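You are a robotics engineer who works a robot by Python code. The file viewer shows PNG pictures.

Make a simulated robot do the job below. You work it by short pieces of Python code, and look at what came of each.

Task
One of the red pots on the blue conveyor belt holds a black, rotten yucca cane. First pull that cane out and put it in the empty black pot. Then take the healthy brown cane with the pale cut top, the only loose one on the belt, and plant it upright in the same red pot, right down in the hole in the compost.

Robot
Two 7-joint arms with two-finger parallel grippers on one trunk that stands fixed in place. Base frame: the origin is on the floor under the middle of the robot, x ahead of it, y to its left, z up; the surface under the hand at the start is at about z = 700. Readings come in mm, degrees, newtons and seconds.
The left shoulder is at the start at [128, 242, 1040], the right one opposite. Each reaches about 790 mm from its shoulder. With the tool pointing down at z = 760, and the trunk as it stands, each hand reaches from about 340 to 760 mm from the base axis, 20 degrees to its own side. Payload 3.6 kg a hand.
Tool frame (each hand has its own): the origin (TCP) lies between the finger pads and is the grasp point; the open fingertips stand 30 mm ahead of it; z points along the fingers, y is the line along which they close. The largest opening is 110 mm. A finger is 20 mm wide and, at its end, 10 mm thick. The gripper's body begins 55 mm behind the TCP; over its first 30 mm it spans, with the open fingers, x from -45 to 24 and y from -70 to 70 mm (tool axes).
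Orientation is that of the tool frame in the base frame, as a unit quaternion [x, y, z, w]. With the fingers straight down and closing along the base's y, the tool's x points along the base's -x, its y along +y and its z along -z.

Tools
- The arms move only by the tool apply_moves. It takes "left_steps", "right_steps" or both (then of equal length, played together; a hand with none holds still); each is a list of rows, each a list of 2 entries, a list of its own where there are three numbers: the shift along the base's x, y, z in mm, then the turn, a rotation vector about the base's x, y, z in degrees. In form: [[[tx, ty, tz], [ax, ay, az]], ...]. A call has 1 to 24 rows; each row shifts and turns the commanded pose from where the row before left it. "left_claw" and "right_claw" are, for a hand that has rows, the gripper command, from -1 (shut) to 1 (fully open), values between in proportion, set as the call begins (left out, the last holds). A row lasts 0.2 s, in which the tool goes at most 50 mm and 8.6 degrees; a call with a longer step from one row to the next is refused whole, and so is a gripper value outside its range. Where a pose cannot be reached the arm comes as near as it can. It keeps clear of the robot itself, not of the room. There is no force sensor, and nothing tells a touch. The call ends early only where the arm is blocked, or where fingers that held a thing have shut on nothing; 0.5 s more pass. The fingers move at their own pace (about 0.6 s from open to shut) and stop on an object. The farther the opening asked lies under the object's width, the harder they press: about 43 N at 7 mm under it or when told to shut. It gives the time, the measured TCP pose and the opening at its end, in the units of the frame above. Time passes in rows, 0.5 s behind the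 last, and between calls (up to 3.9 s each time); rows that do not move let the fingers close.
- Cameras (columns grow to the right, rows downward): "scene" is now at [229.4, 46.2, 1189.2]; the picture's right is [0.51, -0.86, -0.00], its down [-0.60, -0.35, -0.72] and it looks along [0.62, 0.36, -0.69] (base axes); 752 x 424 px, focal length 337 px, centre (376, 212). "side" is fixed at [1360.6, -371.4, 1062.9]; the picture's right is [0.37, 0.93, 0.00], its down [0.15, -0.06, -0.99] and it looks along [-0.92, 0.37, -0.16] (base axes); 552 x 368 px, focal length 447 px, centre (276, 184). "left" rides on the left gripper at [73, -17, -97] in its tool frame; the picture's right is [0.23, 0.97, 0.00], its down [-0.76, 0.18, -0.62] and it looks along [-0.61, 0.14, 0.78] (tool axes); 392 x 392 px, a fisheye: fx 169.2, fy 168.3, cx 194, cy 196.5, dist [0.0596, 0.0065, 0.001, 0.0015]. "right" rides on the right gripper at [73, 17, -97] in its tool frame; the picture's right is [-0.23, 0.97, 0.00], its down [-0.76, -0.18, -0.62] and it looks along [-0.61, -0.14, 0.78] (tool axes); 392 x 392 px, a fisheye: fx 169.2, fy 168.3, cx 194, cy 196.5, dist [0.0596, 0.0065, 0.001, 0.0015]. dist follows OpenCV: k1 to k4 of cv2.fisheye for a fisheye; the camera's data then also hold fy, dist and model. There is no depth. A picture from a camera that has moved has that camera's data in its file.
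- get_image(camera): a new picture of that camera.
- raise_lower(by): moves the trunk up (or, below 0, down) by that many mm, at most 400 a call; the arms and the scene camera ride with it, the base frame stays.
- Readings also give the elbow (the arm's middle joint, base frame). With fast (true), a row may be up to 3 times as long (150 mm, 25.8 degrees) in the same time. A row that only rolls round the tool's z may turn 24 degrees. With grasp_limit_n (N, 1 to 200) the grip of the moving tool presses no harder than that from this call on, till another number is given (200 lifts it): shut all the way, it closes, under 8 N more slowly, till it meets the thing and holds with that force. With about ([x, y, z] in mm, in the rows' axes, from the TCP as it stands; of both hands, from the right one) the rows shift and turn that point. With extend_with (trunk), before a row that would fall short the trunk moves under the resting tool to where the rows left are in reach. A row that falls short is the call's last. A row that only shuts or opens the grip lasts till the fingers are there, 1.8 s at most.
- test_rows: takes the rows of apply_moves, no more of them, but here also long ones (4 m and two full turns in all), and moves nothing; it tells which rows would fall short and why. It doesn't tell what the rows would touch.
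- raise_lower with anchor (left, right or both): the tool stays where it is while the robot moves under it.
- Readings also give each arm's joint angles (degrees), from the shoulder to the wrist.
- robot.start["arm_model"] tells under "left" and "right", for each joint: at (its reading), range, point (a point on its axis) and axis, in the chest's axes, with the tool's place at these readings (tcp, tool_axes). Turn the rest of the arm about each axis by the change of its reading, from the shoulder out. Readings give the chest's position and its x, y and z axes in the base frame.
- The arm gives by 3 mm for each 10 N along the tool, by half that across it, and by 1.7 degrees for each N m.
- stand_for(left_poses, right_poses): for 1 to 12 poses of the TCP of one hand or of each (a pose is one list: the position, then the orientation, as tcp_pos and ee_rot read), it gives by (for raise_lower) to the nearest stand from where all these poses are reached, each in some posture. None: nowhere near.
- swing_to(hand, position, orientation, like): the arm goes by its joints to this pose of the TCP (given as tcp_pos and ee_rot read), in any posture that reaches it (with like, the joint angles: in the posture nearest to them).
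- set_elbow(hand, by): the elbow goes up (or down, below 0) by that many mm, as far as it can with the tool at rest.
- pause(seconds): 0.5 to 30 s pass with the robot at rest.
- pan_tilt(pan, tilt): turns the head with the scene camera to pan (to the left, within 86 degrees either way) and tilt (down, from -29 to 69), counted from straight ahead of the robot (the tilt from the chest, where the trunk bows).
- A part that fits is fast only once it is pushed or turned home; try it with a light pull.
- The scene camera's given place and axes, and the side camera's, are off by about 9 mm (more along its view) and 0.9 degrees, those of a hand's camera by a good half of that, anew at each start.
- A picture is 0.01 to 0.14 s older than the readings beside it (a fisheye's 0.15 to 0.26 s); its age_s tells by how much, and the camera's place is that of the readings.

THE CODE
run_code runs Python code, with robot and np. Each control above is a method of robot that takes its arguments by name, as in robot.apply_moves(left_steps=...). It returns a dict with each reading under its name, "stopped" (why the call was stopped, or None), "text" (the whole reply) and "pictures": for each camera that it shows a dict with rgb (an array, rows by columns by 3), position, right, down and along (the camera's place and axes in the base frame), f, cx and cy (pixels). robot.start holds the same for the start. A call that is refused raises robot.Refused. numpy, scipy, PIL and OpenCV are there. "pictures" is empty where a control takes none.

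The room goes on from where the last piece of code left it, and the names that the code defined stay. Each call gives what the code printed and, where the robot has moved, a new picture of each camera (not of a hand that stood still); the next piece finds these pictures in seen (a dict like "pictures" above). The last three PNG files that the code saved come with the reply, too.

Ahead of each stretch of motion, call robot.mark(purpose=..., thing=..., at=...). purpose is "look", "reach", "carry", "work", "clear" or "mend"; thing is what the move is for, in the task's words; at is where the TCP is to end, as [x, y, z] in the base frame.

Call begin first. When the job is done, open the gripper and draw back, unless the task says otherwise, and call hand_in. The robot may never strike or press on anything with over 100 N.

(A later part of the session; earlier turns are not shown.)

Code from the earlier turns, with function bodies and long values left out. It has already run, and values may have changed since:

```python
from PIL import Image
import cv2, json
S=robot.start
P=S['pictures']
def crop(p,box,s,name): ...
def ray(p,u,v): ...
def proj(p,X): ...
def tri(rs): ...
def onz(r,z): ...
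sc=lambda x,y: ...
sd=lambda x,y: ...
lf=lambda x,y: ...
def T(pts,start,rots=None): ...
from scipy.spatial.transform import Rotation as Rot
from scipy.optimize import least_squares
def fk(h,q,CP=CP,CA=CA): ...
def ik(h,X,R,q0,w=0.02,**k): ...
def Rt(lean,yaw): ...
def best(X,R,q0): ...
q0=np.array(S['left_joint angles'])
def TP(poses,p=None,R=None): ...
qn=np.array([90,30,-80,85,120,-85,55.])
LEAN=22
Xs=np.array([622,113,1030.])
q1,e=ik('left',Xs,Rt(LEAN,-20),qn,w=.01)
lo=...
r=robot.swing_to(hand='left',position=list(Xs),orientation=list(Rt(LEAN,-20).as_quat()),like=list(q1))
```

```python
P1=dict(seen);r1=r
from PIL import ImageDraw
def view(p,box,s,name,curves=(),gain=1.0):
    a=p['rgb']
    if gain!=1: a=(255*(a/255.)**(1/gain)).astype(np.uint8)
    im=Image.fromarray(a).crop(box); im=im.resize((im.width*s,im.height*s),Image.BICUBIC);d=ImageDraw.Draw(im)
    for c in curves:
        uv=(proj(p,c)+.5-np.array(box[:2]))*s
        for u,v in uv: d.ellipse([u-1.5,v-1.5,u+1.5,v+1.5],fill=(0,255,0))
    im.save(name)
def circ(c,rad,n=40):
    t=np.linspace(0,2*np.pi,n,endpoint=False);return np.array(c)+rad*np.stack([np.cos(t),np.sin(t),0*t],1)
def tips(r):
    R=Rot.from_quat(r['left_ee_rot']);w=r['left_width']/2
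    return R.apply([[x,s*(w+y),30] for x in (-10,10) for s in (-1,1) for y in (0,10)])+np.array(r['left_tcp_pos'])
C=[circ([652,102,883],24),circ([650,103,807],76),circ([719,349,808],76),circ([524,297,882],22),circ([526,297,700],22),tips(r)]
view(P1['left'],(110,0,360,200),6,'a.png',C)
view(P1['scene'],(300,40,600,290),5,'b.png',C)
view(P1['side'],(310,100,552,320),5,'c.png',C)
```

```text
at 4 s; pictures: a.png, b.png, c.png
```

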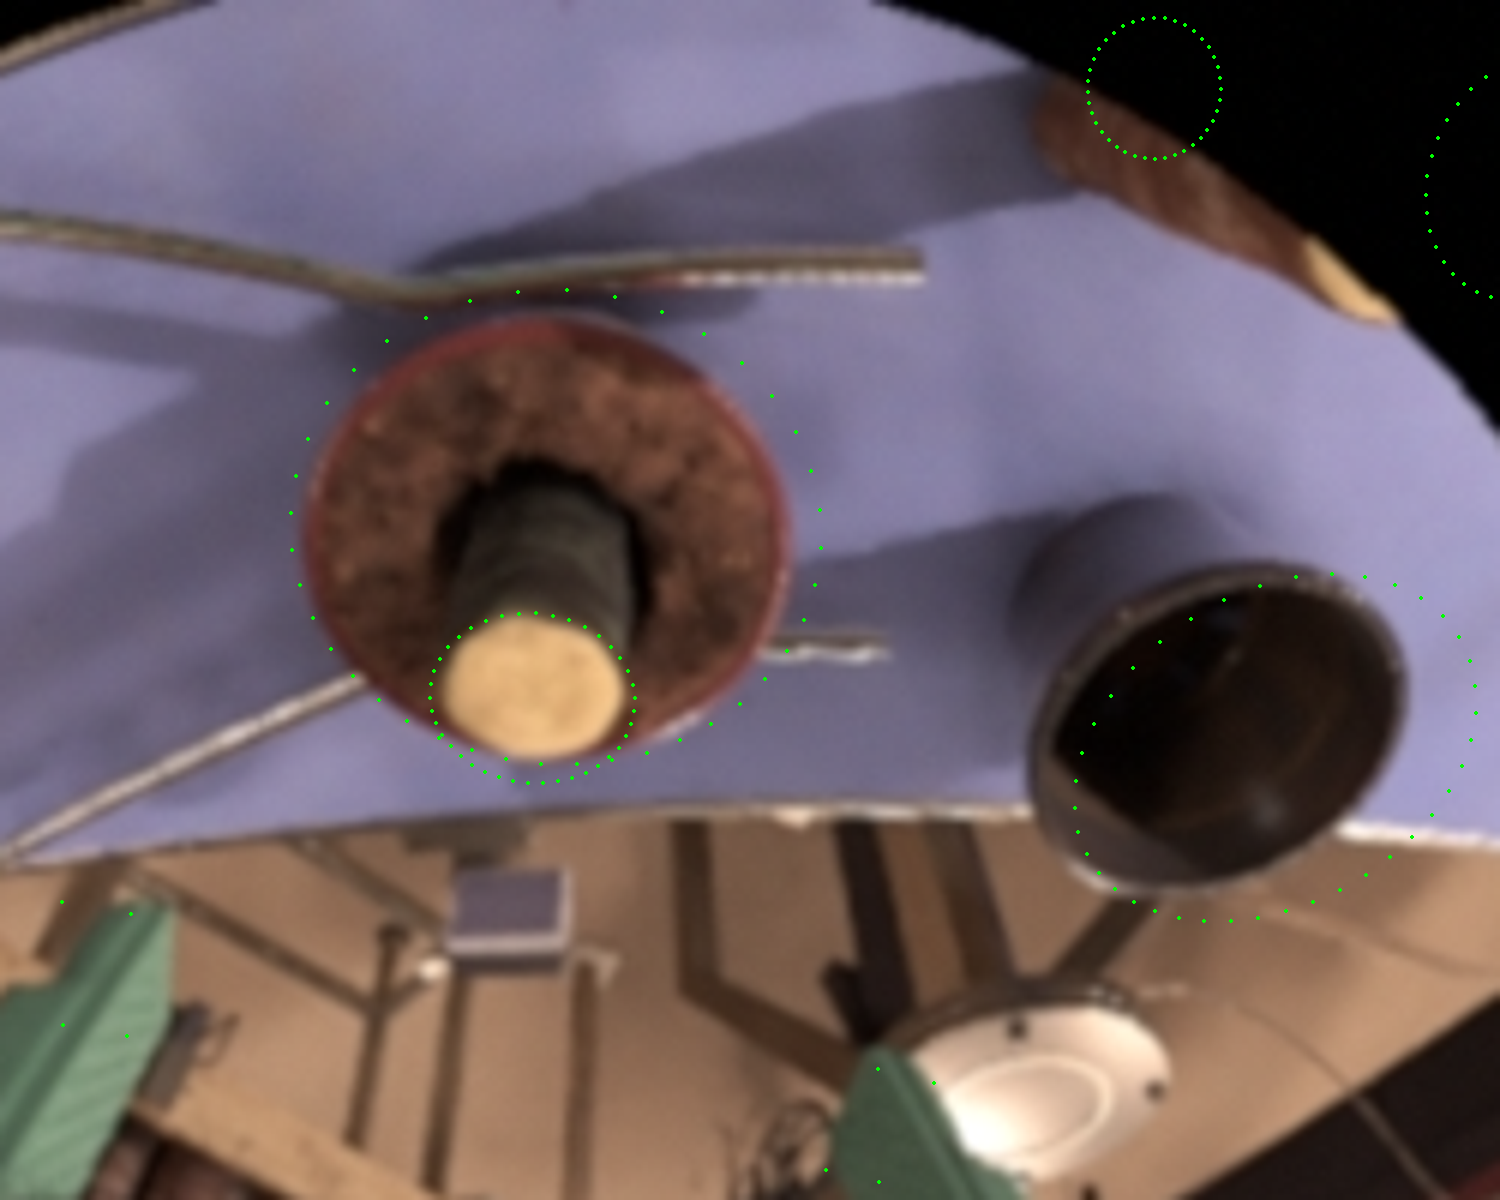

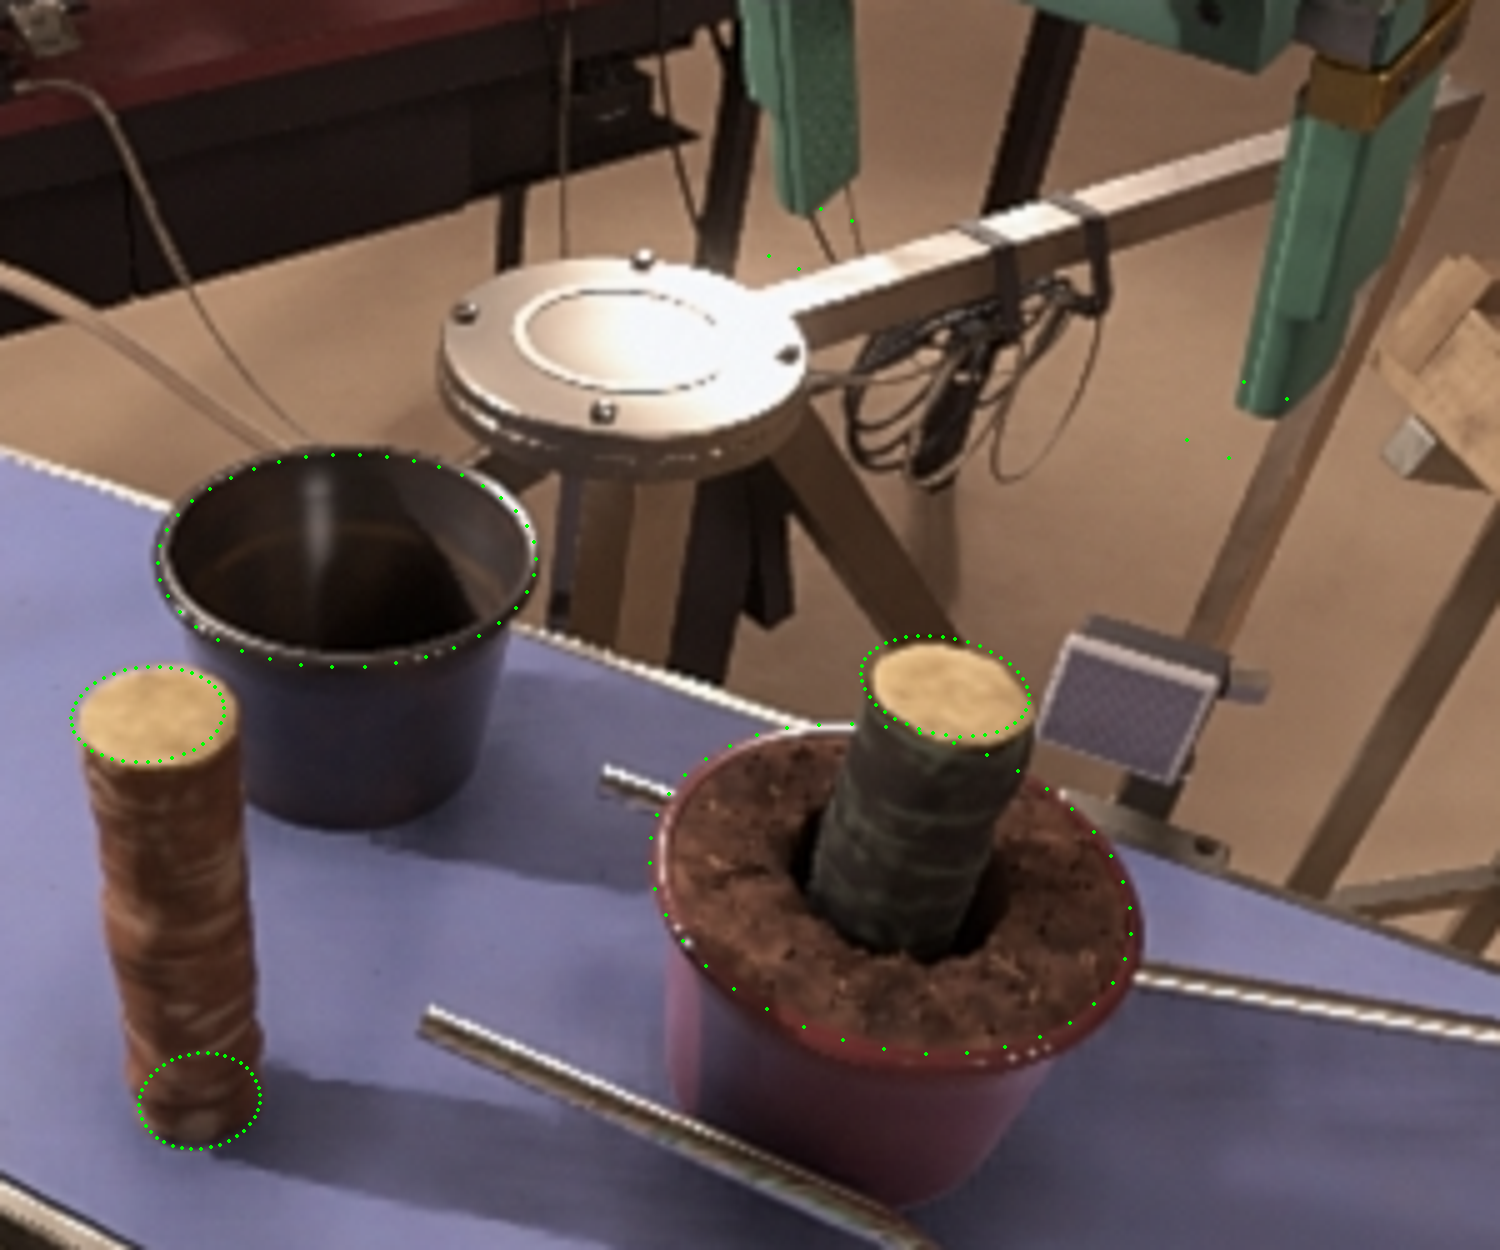

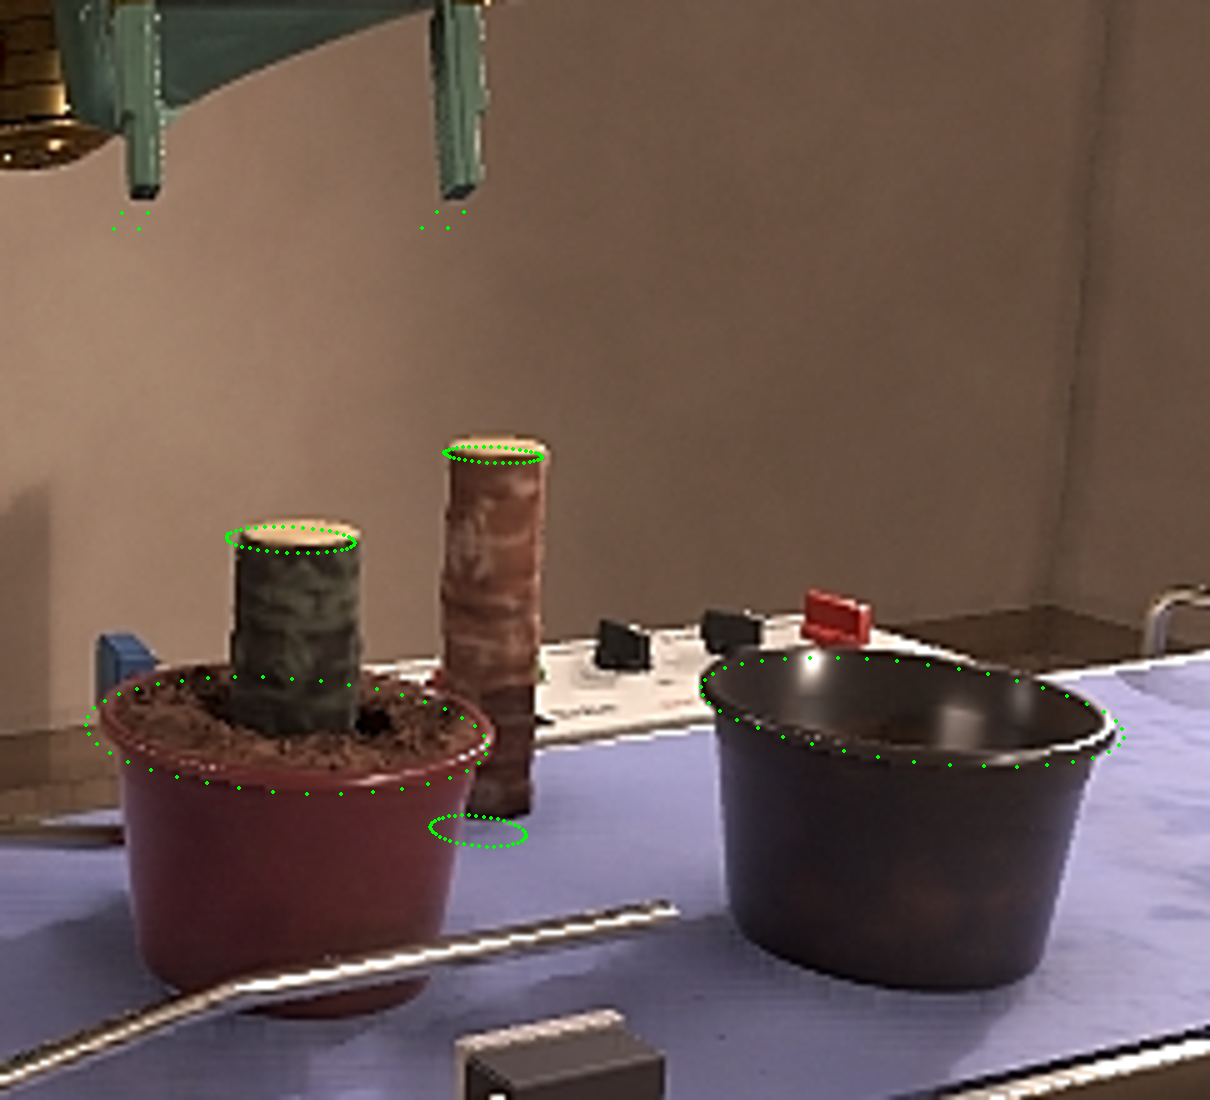

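```python
view(P['scene'],(60,60,220,170),8,'a.png',[tips(S)])
def tipsR(r):
    R=Rot.from_quat(r['right_ee_rot']);w=55
    return R.apply([[x,s*(w+y),30] for x in (-10,10) for s in (-1,1) for y in (0,10)])+np.array(r['right_tcp_pos'])
view(P['side'],(0,90,130,170),8,'b.png',[tipsR(S)])
view(P['side'],(360,70,450,150),8,'c.png',[tips(S)])
```

```text
at 4 s; pictures: a.png, b.png, c.png
```

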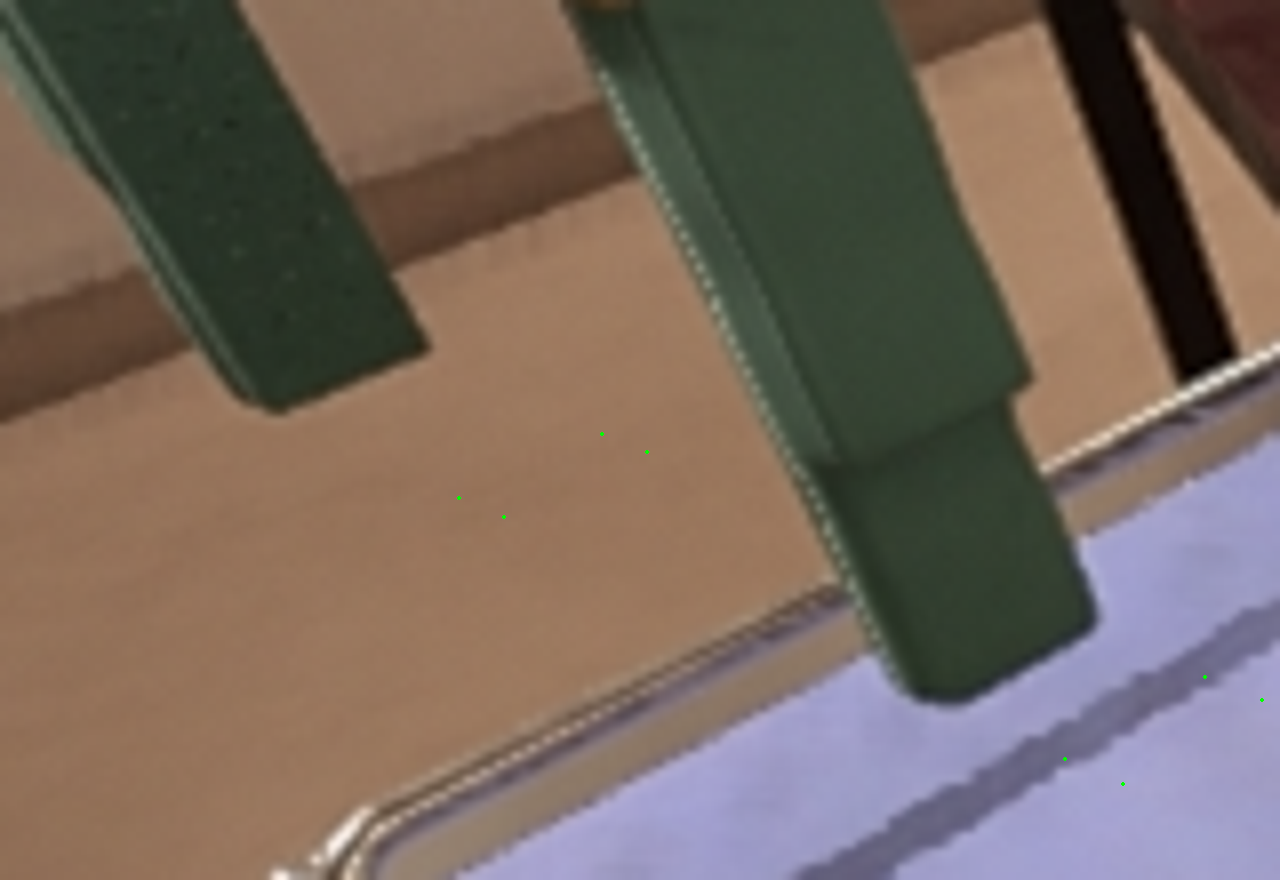

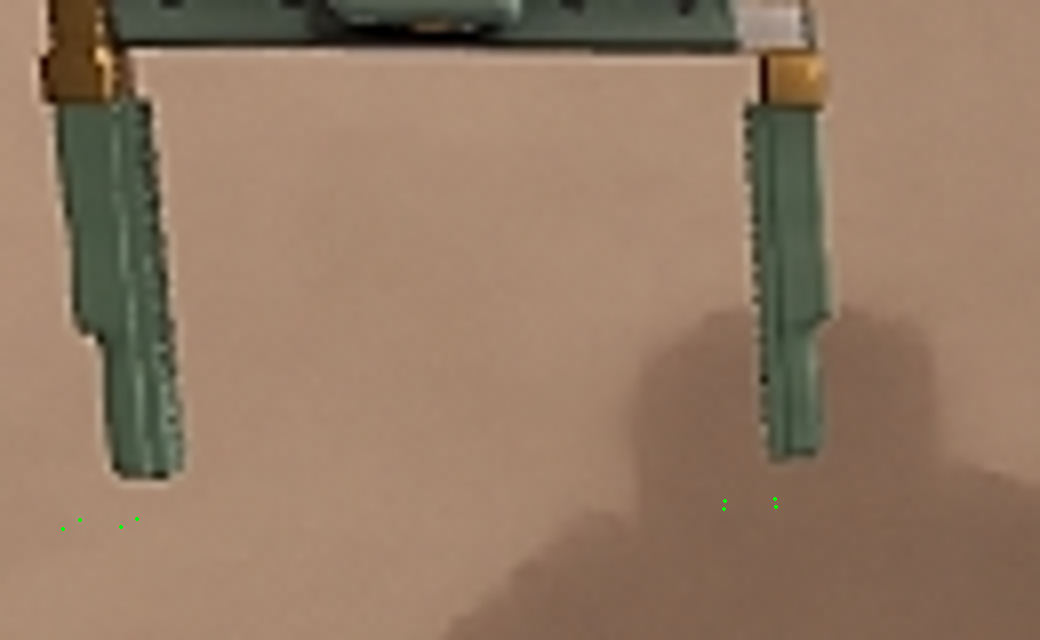

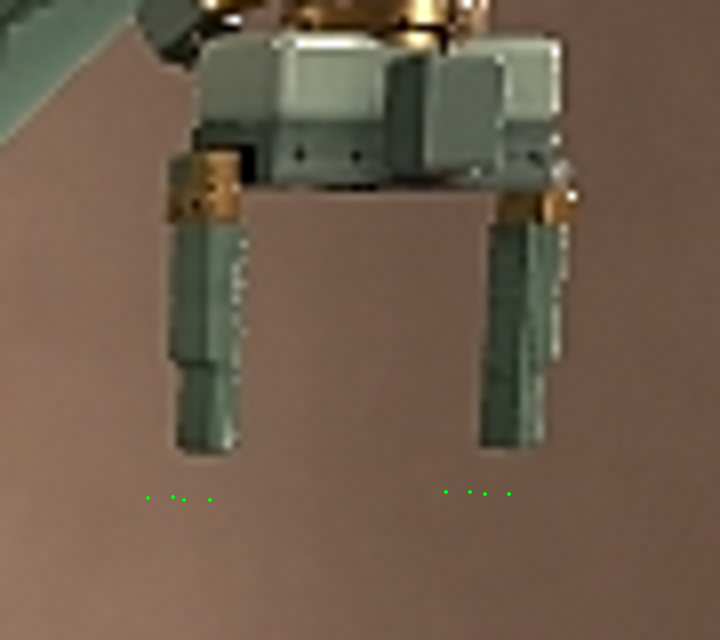

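```python
def px(box,s,pts): return np.array(pts,float).reshape(-1,2)/s+np.array(box[:2])-.5
def corr(p,e):
    M=np.stack([p['right'],p['down'],p['along']],1)
    U,_,Vt=np.linalg.svd(M);M=U@Vt
    M2=M@Rot.from_rotvec(np.radians(e[3:6])).as_matrix()
    q=dict(p);q['position']=np.array(p['position'])+M@e[:3];q['right'],q['down'],q['along']=M2.T
    q['f']=p['f']*(1+e[6]/100)
    if 'fy' in p:q['fy']=p['fy']*(1+e[6]/100)
    return q
def toolpt(r,v,h='left'): return Rot.from_quat(r[h+'_ee_rot']).apply(v)+np.array(r[h+'_tcp_pos'])
OBS=[]  # (cam,pic,kind,ref,uv,sigma)
def add(cam,pic,kind,ref,box,s,pts,sg=.5): OBS.append((cam,pic[cam],kind,ref,px(box,s,pts),sg))
# tips: ref=(reading,hand,sx,sy,outer frac)
add('scene',P,'tip',(S,'left',1,1,0),(60,60),8,[281,414],1)
add('scene',P,'tip',(S,'left',-1,1,0),(60,60),8,[432,349],1)
add('scene',P,'tip',(S,'left',1,-1,1),(60,60),8,[958,712],1.5)
add('scene',P,'tip',(S,'left',-1,-1,1),(60,60),8,[1104,626],1.5)
add('side',P,'tip',(S,'right',0,-1,.5),(0,90),8,[148,474],.6)
add('side',P,'tip',(S,'right',0,1,.5),(0,90),8,[793,456],.6)
add('side',P,'tip',(S,'left',0,-1,.5),(360,70),8,[207,452])
add('side',P,'tip',(S,'left',0,1,.5),(360,70),8,[511,446])
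add('side',P1,'tip',(r1,'left',0,-1,.5),(310,100),5,[145,192])
add('side',P1,'tip',(r1,'left',0,1,.5),(310,100),5,[459,192])
add('scene',P1,'tip',(r1,'left',1,1,.5),(300,40),5,[794,213],1)
add('scene',P1,'tip',(r1,'left',-1,1,0),(300,40),5,[860,171],1)
add('scene',P1,'tip',(r1,'left',1,-1,.5),(300,40),5,[1255,414],1)
add('left',P1,'tip',(r1,'left',1,-1,0),(110,0),6,[175,905],1)
add('left',P1,'tip',(r1,'left',-1,-1,0),(110,0),6,[170,1022],1.5)
add('left',P1,'tip',(r1,'left',1,1,0),(110,0),6,[868,1045],1)
add('left',P1,'tip',(r1,'left',-1,1,0),(110,0),6,[830,1138],1.5)
def palecontour(p,seed):
    a=cv2.resize(p['rgb'],None,fx=4,fy=4,interpolation=cv2.INTER_CUBIC).astype(float)
    u,v=((np.array(seed)+.5)*4).astype(int);c=a[v-3:v+4,u-3:u+4].mean((0,1))
    m=((a[...,1]>c[1]*.72)&((a[...,0]-a[...,2])>(c[0]-c[2])*.45)).astype(np.uint8)
    n,l=cv2.connectedComponents(m);m=(l==l[v,u]).astype(np.uint8)
    cs=cv2.findContours(m,cv2.RETR_EXTERNAL,cv2.CHAIN_APPROX_NONE)[0][0][:,0]
    return (cs[np.linspace(0,len(cs)-1,17).astype(int)[:-1]]+.5)/4-.5
for cam,pic,ref,seed in (('scene',P,'ktop',(490,179)),('scene',P,'btop',(332,183)),('left',P1,'ktop',(199,114))):
    c=palecontour(pic[cam],seed);print(cam,ref,c.min(0),c.max(0));OBS.append((cam,pic[cam],'circ',ref,c,.8))
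add('side',P,'pt','ktop',(320,170),6,[301,218],.4)
add('side',P,'pt','btop',(320,170),6,[539,116],.4)
add('left',P,'pt','btop',(30,110),7,[747,573],.4)
add('left',P1,'circ','btop',(110,0),6,[1305,255,1325,295,1360,318],1)
add('left',P1,'rim','red',(110,0),6,[303,540,335,430,430,340,545,312,660,342,755,425,793,540,765,650,690,730,400,712,335,640],.7)
add('left',P1,'rim','blk',(110,0),6,[1027,770,1050,685,1120,605,1250,560,1360,590,1410,690,1375,790,1290,862,1170,897,1070,868],.7)
add('scene',P,'rim','red',(300,110),5,[652,510,680,435,750,390,820,372,1080,458,1130,530,1144,590,1110,668,1040,712,940,726,830,705,730,650,670,580],.7)
add('scene',P,'rim','blk',(300,110),5,[154,205,185,143,260,104,345,94,440,106,510,146,541,205,515,265,445,305,350,321,250,305,180,262],.7)
add('side',P,'rim','red',(320,170),6,[57,437,90,395,170,375,440,394,510,425,537,462,500,503,400,528,300,530,180,514,90,481],.7)
add('side',P,'rim','blk',(320,170),6,[779,403,815,366,900,353,1020,360,1150,384,1240,417,1281,460,1240,492,1120,503,980,487,860,455],.7)
add('scene',P,'pt','railF',(300,110),5,[603,432],.7);add('side',P,'pt','railF',(320,170),6,[750,672],.7);add('left',P1,'pt','railF',(110,0),6,[885,645],.7)
add('scene',P,'pt','railN',(300,110),5,[425,672],.7);add('left',P1,'pt','railN',(110,0),6,[923,267],.7)
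PAR={'scene':np.zeros(7),'side':np.zeros(7),'left':np.zeros(7),'tip':np.array([9.,9.]),
 'ktop':np.array([652,102,875,23.]),'btop':np.array([524,297,875,22.]),'red':np.array([650,103,800,72.]),'blk':np.array([719,349,800,72.]),'railF':np.array([721,231,730.]),'railN':np.array([570,231,730.])}
def cdist(q,c,uv):
    cp=proj(q,circ(c[:3],c[3],120));a=cp;b=np.roll(cp,-1,0);ab=b-a
    t=np.clip(((uv[:,None]-a)*ab).sum(2)/(ab**2).sum(1),0,1)
    d=uv[:,None]-(a+t[...,None]*ab);n=np.linalg.norm(d,axis=2);i=n.argmin(1);k=np.arange(len(uv))
    return n[k,i]*np.sign((d[k,i]*(a[i]-cp.mean(0))).sum(1))
def solve(fs=.3,verbose=True):
    keys=list(PAR);sz=np.cumsum([0]+[len(PAR[k]) for k in keys])
    def un(x): return {k:x[sz[i]:sz[i+1]] for i,k in enumerate(keys)}
    def res(x,parts=False):
        D=un(x);out=[]
        for cam,p,kind,ref,uv,sg in OBS:
            q=corr(p,D[cam])
            if kind=='tip':
                rr,h,sx,sy,o=ref
                e=(proj(q,toolpt(rr,[sx*D['tip'][0],sy*(rr[h+'_width']/2+o*D['tip'][1]),30],h))-uv).ravel()
            elif kind=='pt': e=(proj(q,D[ref][:3])-uv).ravel()
            else:
                e=cdist(q,D[ref],uv)
                if kind=='rim': e=e-3*q['f']/np.linalg.norm(D[ref][:3]-q['position'])
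            out.append(e/sg)
        if parts: return out
        for c,s in (('scene',1),('side',1),('left',.55)):
            out.append(D[c]/np.r_[np.array([5,5,9,.55,.55,.55])*s,fs])
        out.append((D['tip']-[9.5,9.5])/1)
        return np.concatenate(out)
    s=least_squares(res,np.concatenate([PAR[k] for k in keys]),loss='soft_l1',f_scale=2)
    sd_=un(np.sqrt(np.diag(np.linalg.pinv(s.jac.T@s.jac))))
    PAR.update(un(s.x))
    print('cost',s.cost)
    for k in keys: print(k,PAR[k].round(1),'+-',sd_[k].round(1))
    if verbose:
        for o,e in zip(OBS,res(s.x,True)):
            if abs(e).max()>2: print(o[0],o[2],o[3] if isinstance(o[3],str) else o[3][1:],e.round(1))
solve(3);solve(.3)
```

```text
scene ktop [474.375 168.625] [505.125 188.125]
scene btop [316.125 173.125] [346.375 193.125]
left ktop [184.625 102.375] [213.125 125.875]
cost 33.7712532545348
scene [-0.1 -0.9 21.1 -0.5  0.8 -0.4  1.7] +- [2.1 1.5 3.7 0.2 0.2 0.1 1. ]
side [ 3.1 -0.9 -0.1 -0.9 -0.6 -0.1 -0.6] +- [2.8 2.4 7.3 0.2 0.2 0.1 0.9]
left [-3.1  4.5 -8.9  0.  -0.1  0.9 -1.1] +- [0.9 0.9 2.3 0.2 0.2 0.2 0.8]
tip [ 9.4 10.6] +- [0.4 0.6]
ktop [652.5 100.9 874.2  21.5] +- [0.9 0.6 0.7 0.3]
btop [531.1 286.9 872.7  21.4] +- [0.8 0.7 0.8 0.4]
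red [652.1 100.5 799.   72.8] +- [0.8 0.7 0.7 0.3]
blk [720.6 339.3 799.4  72.4] +- [1.1 1.1 0.9 0.4]
railF [725.5 225.5 729.5] +- [1.5 1.3 1.5]
railN [579.8 225.1 730.6] +- [2.2 1.6 3.8]
cost 36.41539067280776
scene [-0.2 -1.7 26.5 -0.6  0.8 -0.4  0.2] +- [1.9 1.3 1.3 0.2 0.2 0.1 0.3]
side [ 1.7 -0.5 -4.7 -0.8 -0.5 -0.1 -0.1] +- [2.4 2.4 2.6 0.2 0.1 0.1 0.3]
left [ -3.5   5.  -11.7   0.1   0.    0.9  -0.2] +- [0.9 0.9 1.2 0.2 0.2 0.2 0.3]
tip [ 9.4 10.6] +- [0.4 0.6]
ktop [652.4 100.9 874.3  21.5] +- [0.9 0.6 0.7 0.3]
btop [530.6 287.4 872.8  21.5] +- [0.8 0.7 0.8 0.4]
red [652.  100.4 798.9  73. ] +- [0.8 0.7 0.7 0.3]
blk [720.6 339.6 799.4  72.6] +- [1.  1.  0.9 0.4]
railF [725.5 225.5 729.4] +- [1.5 1.3 1.5]
railN [580.1 225.6 728.7] +- [2.2 1.6 3.8]
at 4 s; pictures: none, as the robot has not moved
```

```python
cur={'p':np.array(r['left_tcp_pos'],float),'R':Rot.from_quat(r['left_ee_rot'])}
def mkrows(wps,R1=None,n=None,step=32,rnd=0,rspan=(0,1)):
    pts=[cur['p']]+[np.array(w,float) for w in wps]
    path=[pts[0]]
    for i in range(1,len(pts)-1):
        a,b,c=pts[i-1:i+2];k=rnd[i-1] if hasattr(rnd,'__len__') else rnd
        k=min(k,np.linalg.norm(b-a)/2,np.linalg.norm(c-b)/2)
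        s=b+(a-b)/np.linalg.norm(a-b)*k;e=b+(c-b)/np.linalg.norm(c-b)*k
        path+=[(1-t)**2*s+2*t*(1-t)*b+t*t*e for t in np.linspace(0,1,12)]
    path=np.array(path+[pts[-1]]);L=np.r_[0,np.cumsum(np.linalg.norm(np.diff(path,axis=0),axis=1)+1e-9)]
    n=n or min(24,int(np.ceil(L[-1]/step))+2)
    w=np.minimum(1,np.minimum(np.arange(n)+1,n-np.arange(n))/3.);u=np.r_[0,np.cumsum(w)]/w.sum()
    X=np.stack([np.interp(u*L[-1],L,path[:,j]) for j in range(3)],1)
    rv=np.zeros(3) if R1 is None else np.degrees((R1*cur['R'].inv()).as_rotvec())
    ur=np.clip((u-rspan[0])/(rspan[1]-rspan[0]),0,1)
    return [[(X[i+1]-X[i]).tolist(),(rv*(ur[i+1]-ur[i])).tolist()] for i in range(n)]
def brief(r): print({k:r[k] for k in ('stopped','clock','left_tcp_pos','left_ee_rot','left_width','left_joint angles','left_elbow')})
def go(wps,R1=None,n=None,step=32,rnd=0,rspan=(0,1),**k):
    rows=mkrows(wps,R1,n,step,rnd,rspan)
    t=robot.test_rows(left_steps=rows)['text']
    assert 'fall short' not in t or 'no row' in t.lower(),t
    r=robot.apply_moves(left_steps=rows,**k)
    cur['p']=np.array(wps[-1],float)
    if R1 is not None: cur['R']=R1
    brief(r)
    if r['stopped']: print(r['text'])
    return r
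print(TP([([652,101,852],Rt(LEAN,-20)),([652,101,985],Rt(LEAN,-20)),([720,340,985],Rt(LEAN,-10)),([720,340,850],Rt(LEAN,-10)),([700,340,950],Rt(LEAN,-10)),([525,287,950],Rt(LEAN,-20)),([531,287,850],Rt(LEAN,-20)),([531,287,985],Rt(LEAN,-20)),([652,101,985],Rt(LEAN,-20)),([652,101,850],Rt(LEAN,-20))],cur['p'],cur['R']))
robot.mark(purpose='reach',thing='black rotten yucca cane',at=[652.4,100.9,852])
r=go([[652.4,100.9,852]],Rt(LEAN,-20))
```

```text
every row is in reach
{'stopped': None, 'clock': 6.0, 'left_tcp_pos': [652.8, 100.9, 852.2], 'left_ee_rot': [0.172, 0.967, -0.033, 0.186], 'left_width': 110.0, 'left_joint angles': [104.2, 27.8, -87.1, 88.3, 98.5, -88.8, 68.2], 'left_elbow': [415.3, 361.1, 1023.0]}
at 6 s; pictures: scene, left, side
```

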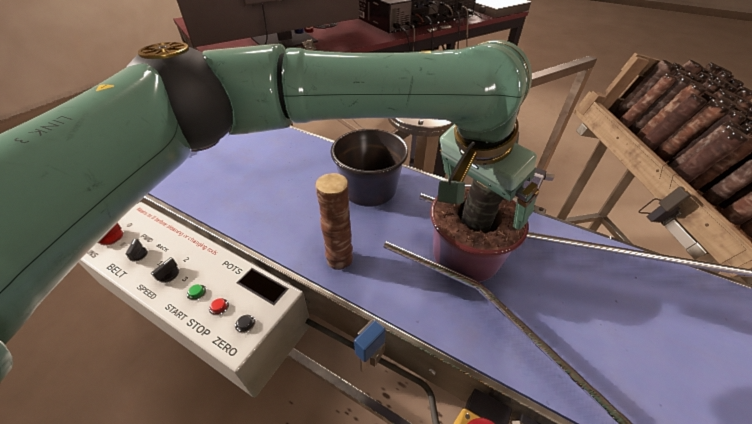

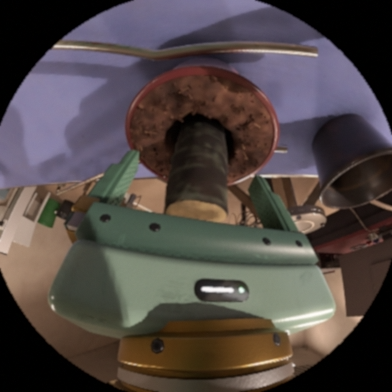

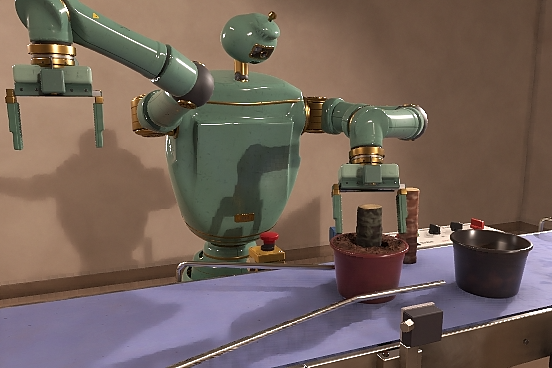

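```python
P2=dict(seen);r2=r
def model(r): return [circ(PAR['ktop'][:3],21.5),circ(PAR['btop'][:3],21.5),circ(PAR['red'][:3],PAR['red'][3],60),circ(PAR['blk'][:3],PAR['blk'][3],60),tips(r)]
cam=lambda c,PP=None: corr((PP or seen)[c],PAR[c])
view(cam('left'),(100,30,392,250),5,'a.png',model(r))
view(cam('side'),(310,150,552,320),5,'c.png',model(r))
```

```text
at 6 s; pictures: a.png, c.png
```

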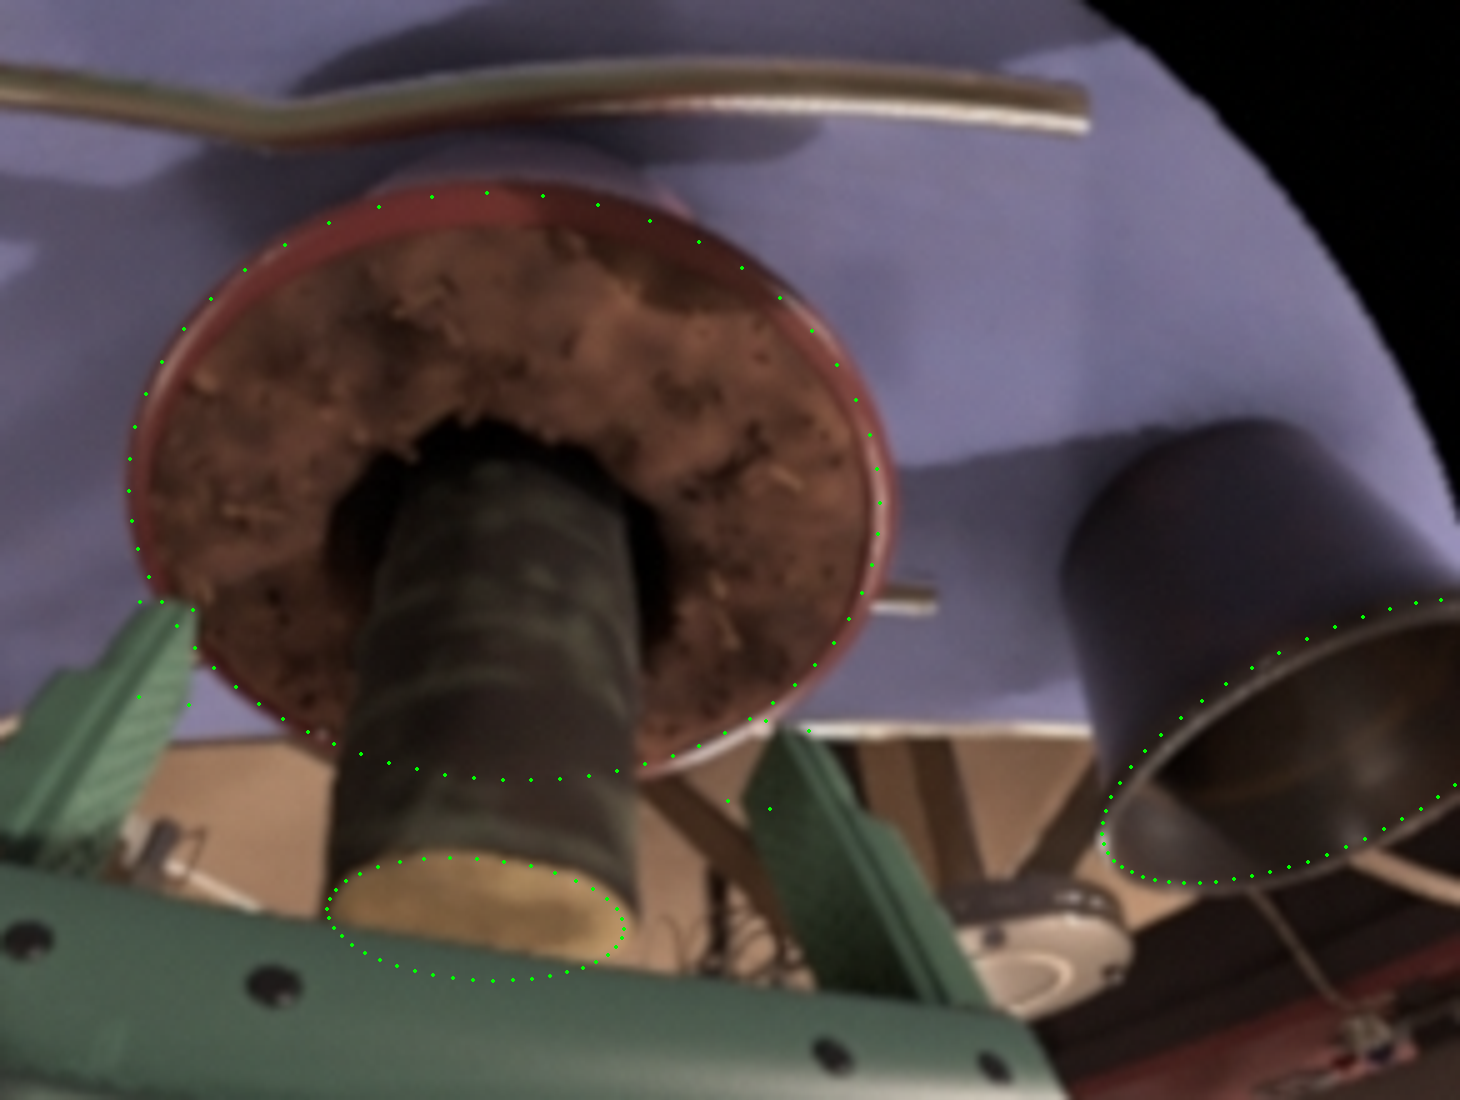

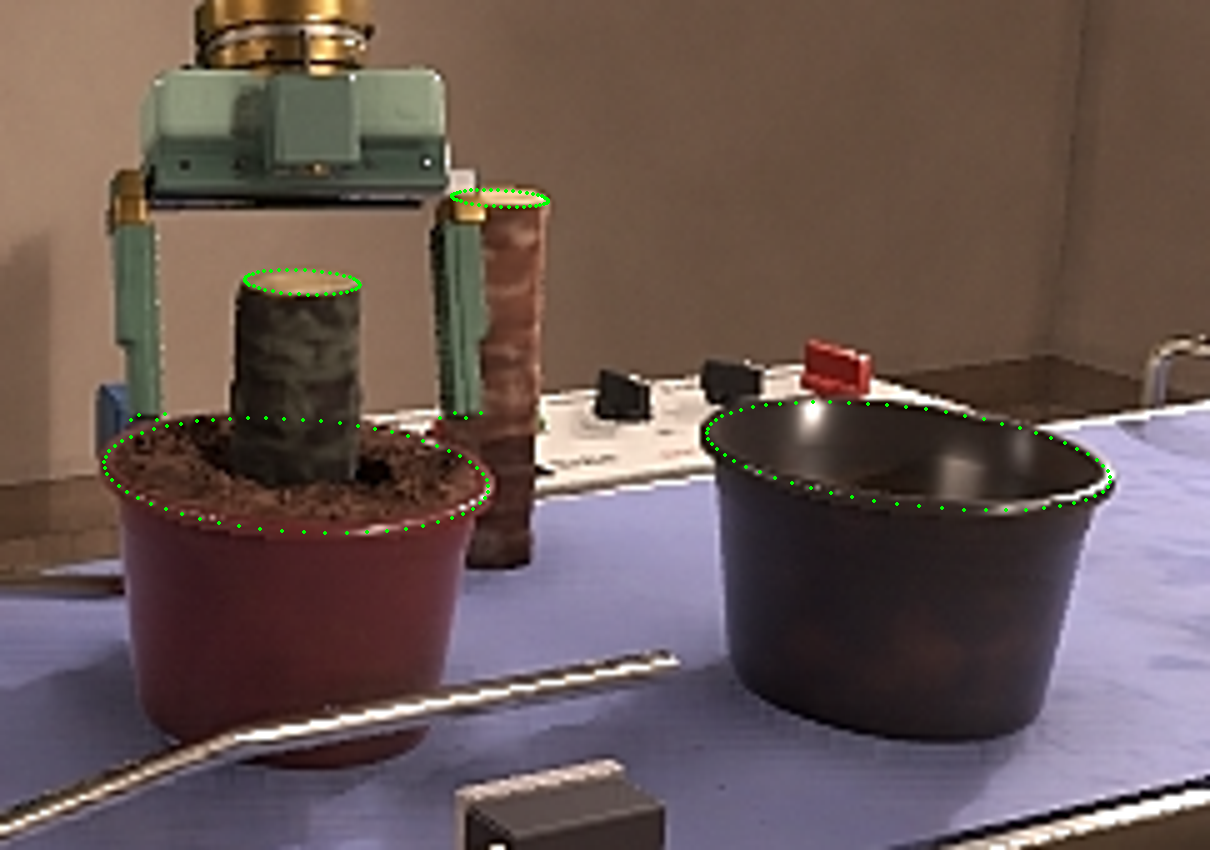

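```python
Z=[[0,0,0],[0,0,0]]
r=robot.apply_moves(left_steps=[Z],left_claw=-1,grasp_limit_n=32);brief(r)
robot.mark(purpose='work',thing='black rotten yucca cane',at=[652.4,100.9,985])
r=go([[652.4,100.9,882]],n=4)
```

```text
{'stopped': None, 'clock': 8.5, 'left_tcp_pos': [653.2, 101.0, 850.3], 'left_ee_rot': [0.169, 0.968, -0.033, 0.185], 'left_width': 49.7, 'left_joint angles': [104.3, 27.5, -87.2, 87.9, 98.8, -89.1, 68.5], 'left_elbow': [416.1, 360.3, 1023.4]}
{'stopped': None, 'clock': 9.7, 'left_tcp_pos': [652.9, 100.4, 880.3], 'left_ee_rot': [0.17, 0.968, -0.034, 0.184], 'left_width': 49.3, 'left_joint angles': [107.4, 27.5, -86.3, 87.6, 103.0, -92.1, 69.0], 'left_elbow': [419.1, 358.4, 1039.3]}
at 10 s; pictures: scene, left, side
```

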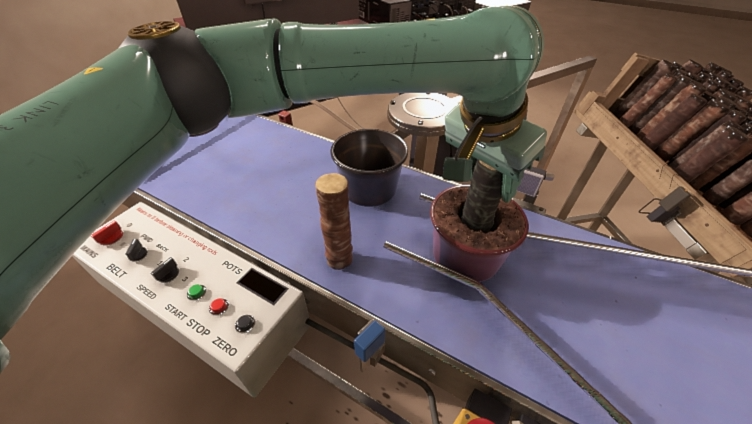

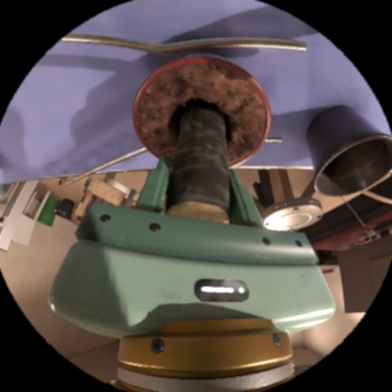

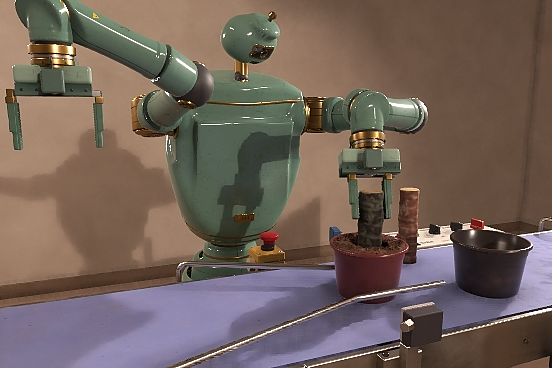

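```python
robot.mark(purpose='carry',thing='black rotten yucca cane to the empty black pot',at=[720.6,339.5,850])
r=go([[652.4,100.9,998],[720.6,339.5,985]],Rt(LEAN,-10),rnd=28,step=30,rspan=(.33,1))
P3=None
```

```text
{'stopped': None, 'clock': 13.0, 'left_tcp_pos': [721.4, 339.5, 984.6], 'left_ee_rot': [0.085, 0.978, -0.016, 0.188], 'left_width': 49.4, 'left_joint angles': [114.5, 40.1, -77.2, 60.4, 114.9, -104.0, 42.4], 'left_elbow': [380.8, 421.4, 1073.9]}
at 13 s; pictures: scene, left, side
```

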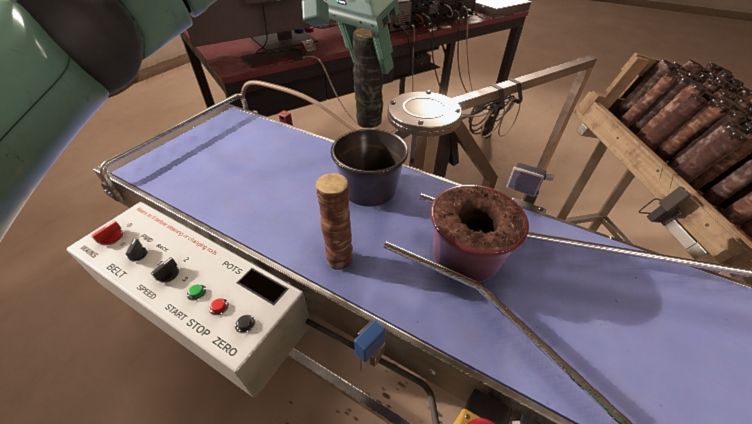

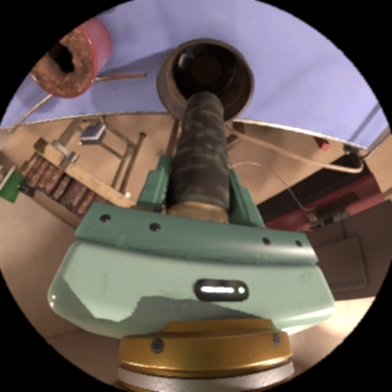

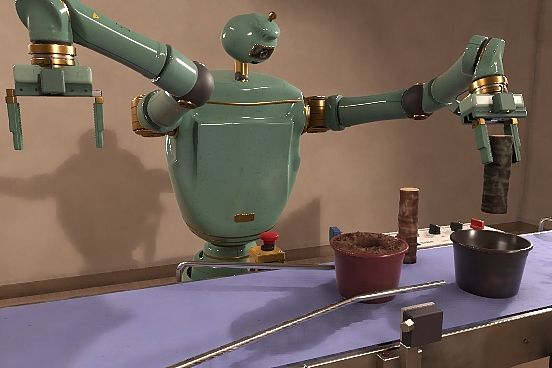

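```python
P3=dict(seen);r3=r
tp=np.array(r['left_tcp_pos'])
C=[circ(tp+[0,0,23],23),circ(tp+[0,0,-140],23),circ(PAR['blk'][:3],72.6,60),circ([720.6,339.5,700],57,60),circ(PAR['red'][:3],73,60),circ([652,100.4,797],32),circ([531,287,700],22)]
view(cam('left'),(60,10,320,240),5,'a.png',C,1.5)
view(cam('scene'),(290,40,550,290),5,'b.png',C,1.3)
view(cam('side'),(320,110,552,320),6,'c.png',C)
```

```text
at 13 s; pictures: a.png, b.png, c.png
```

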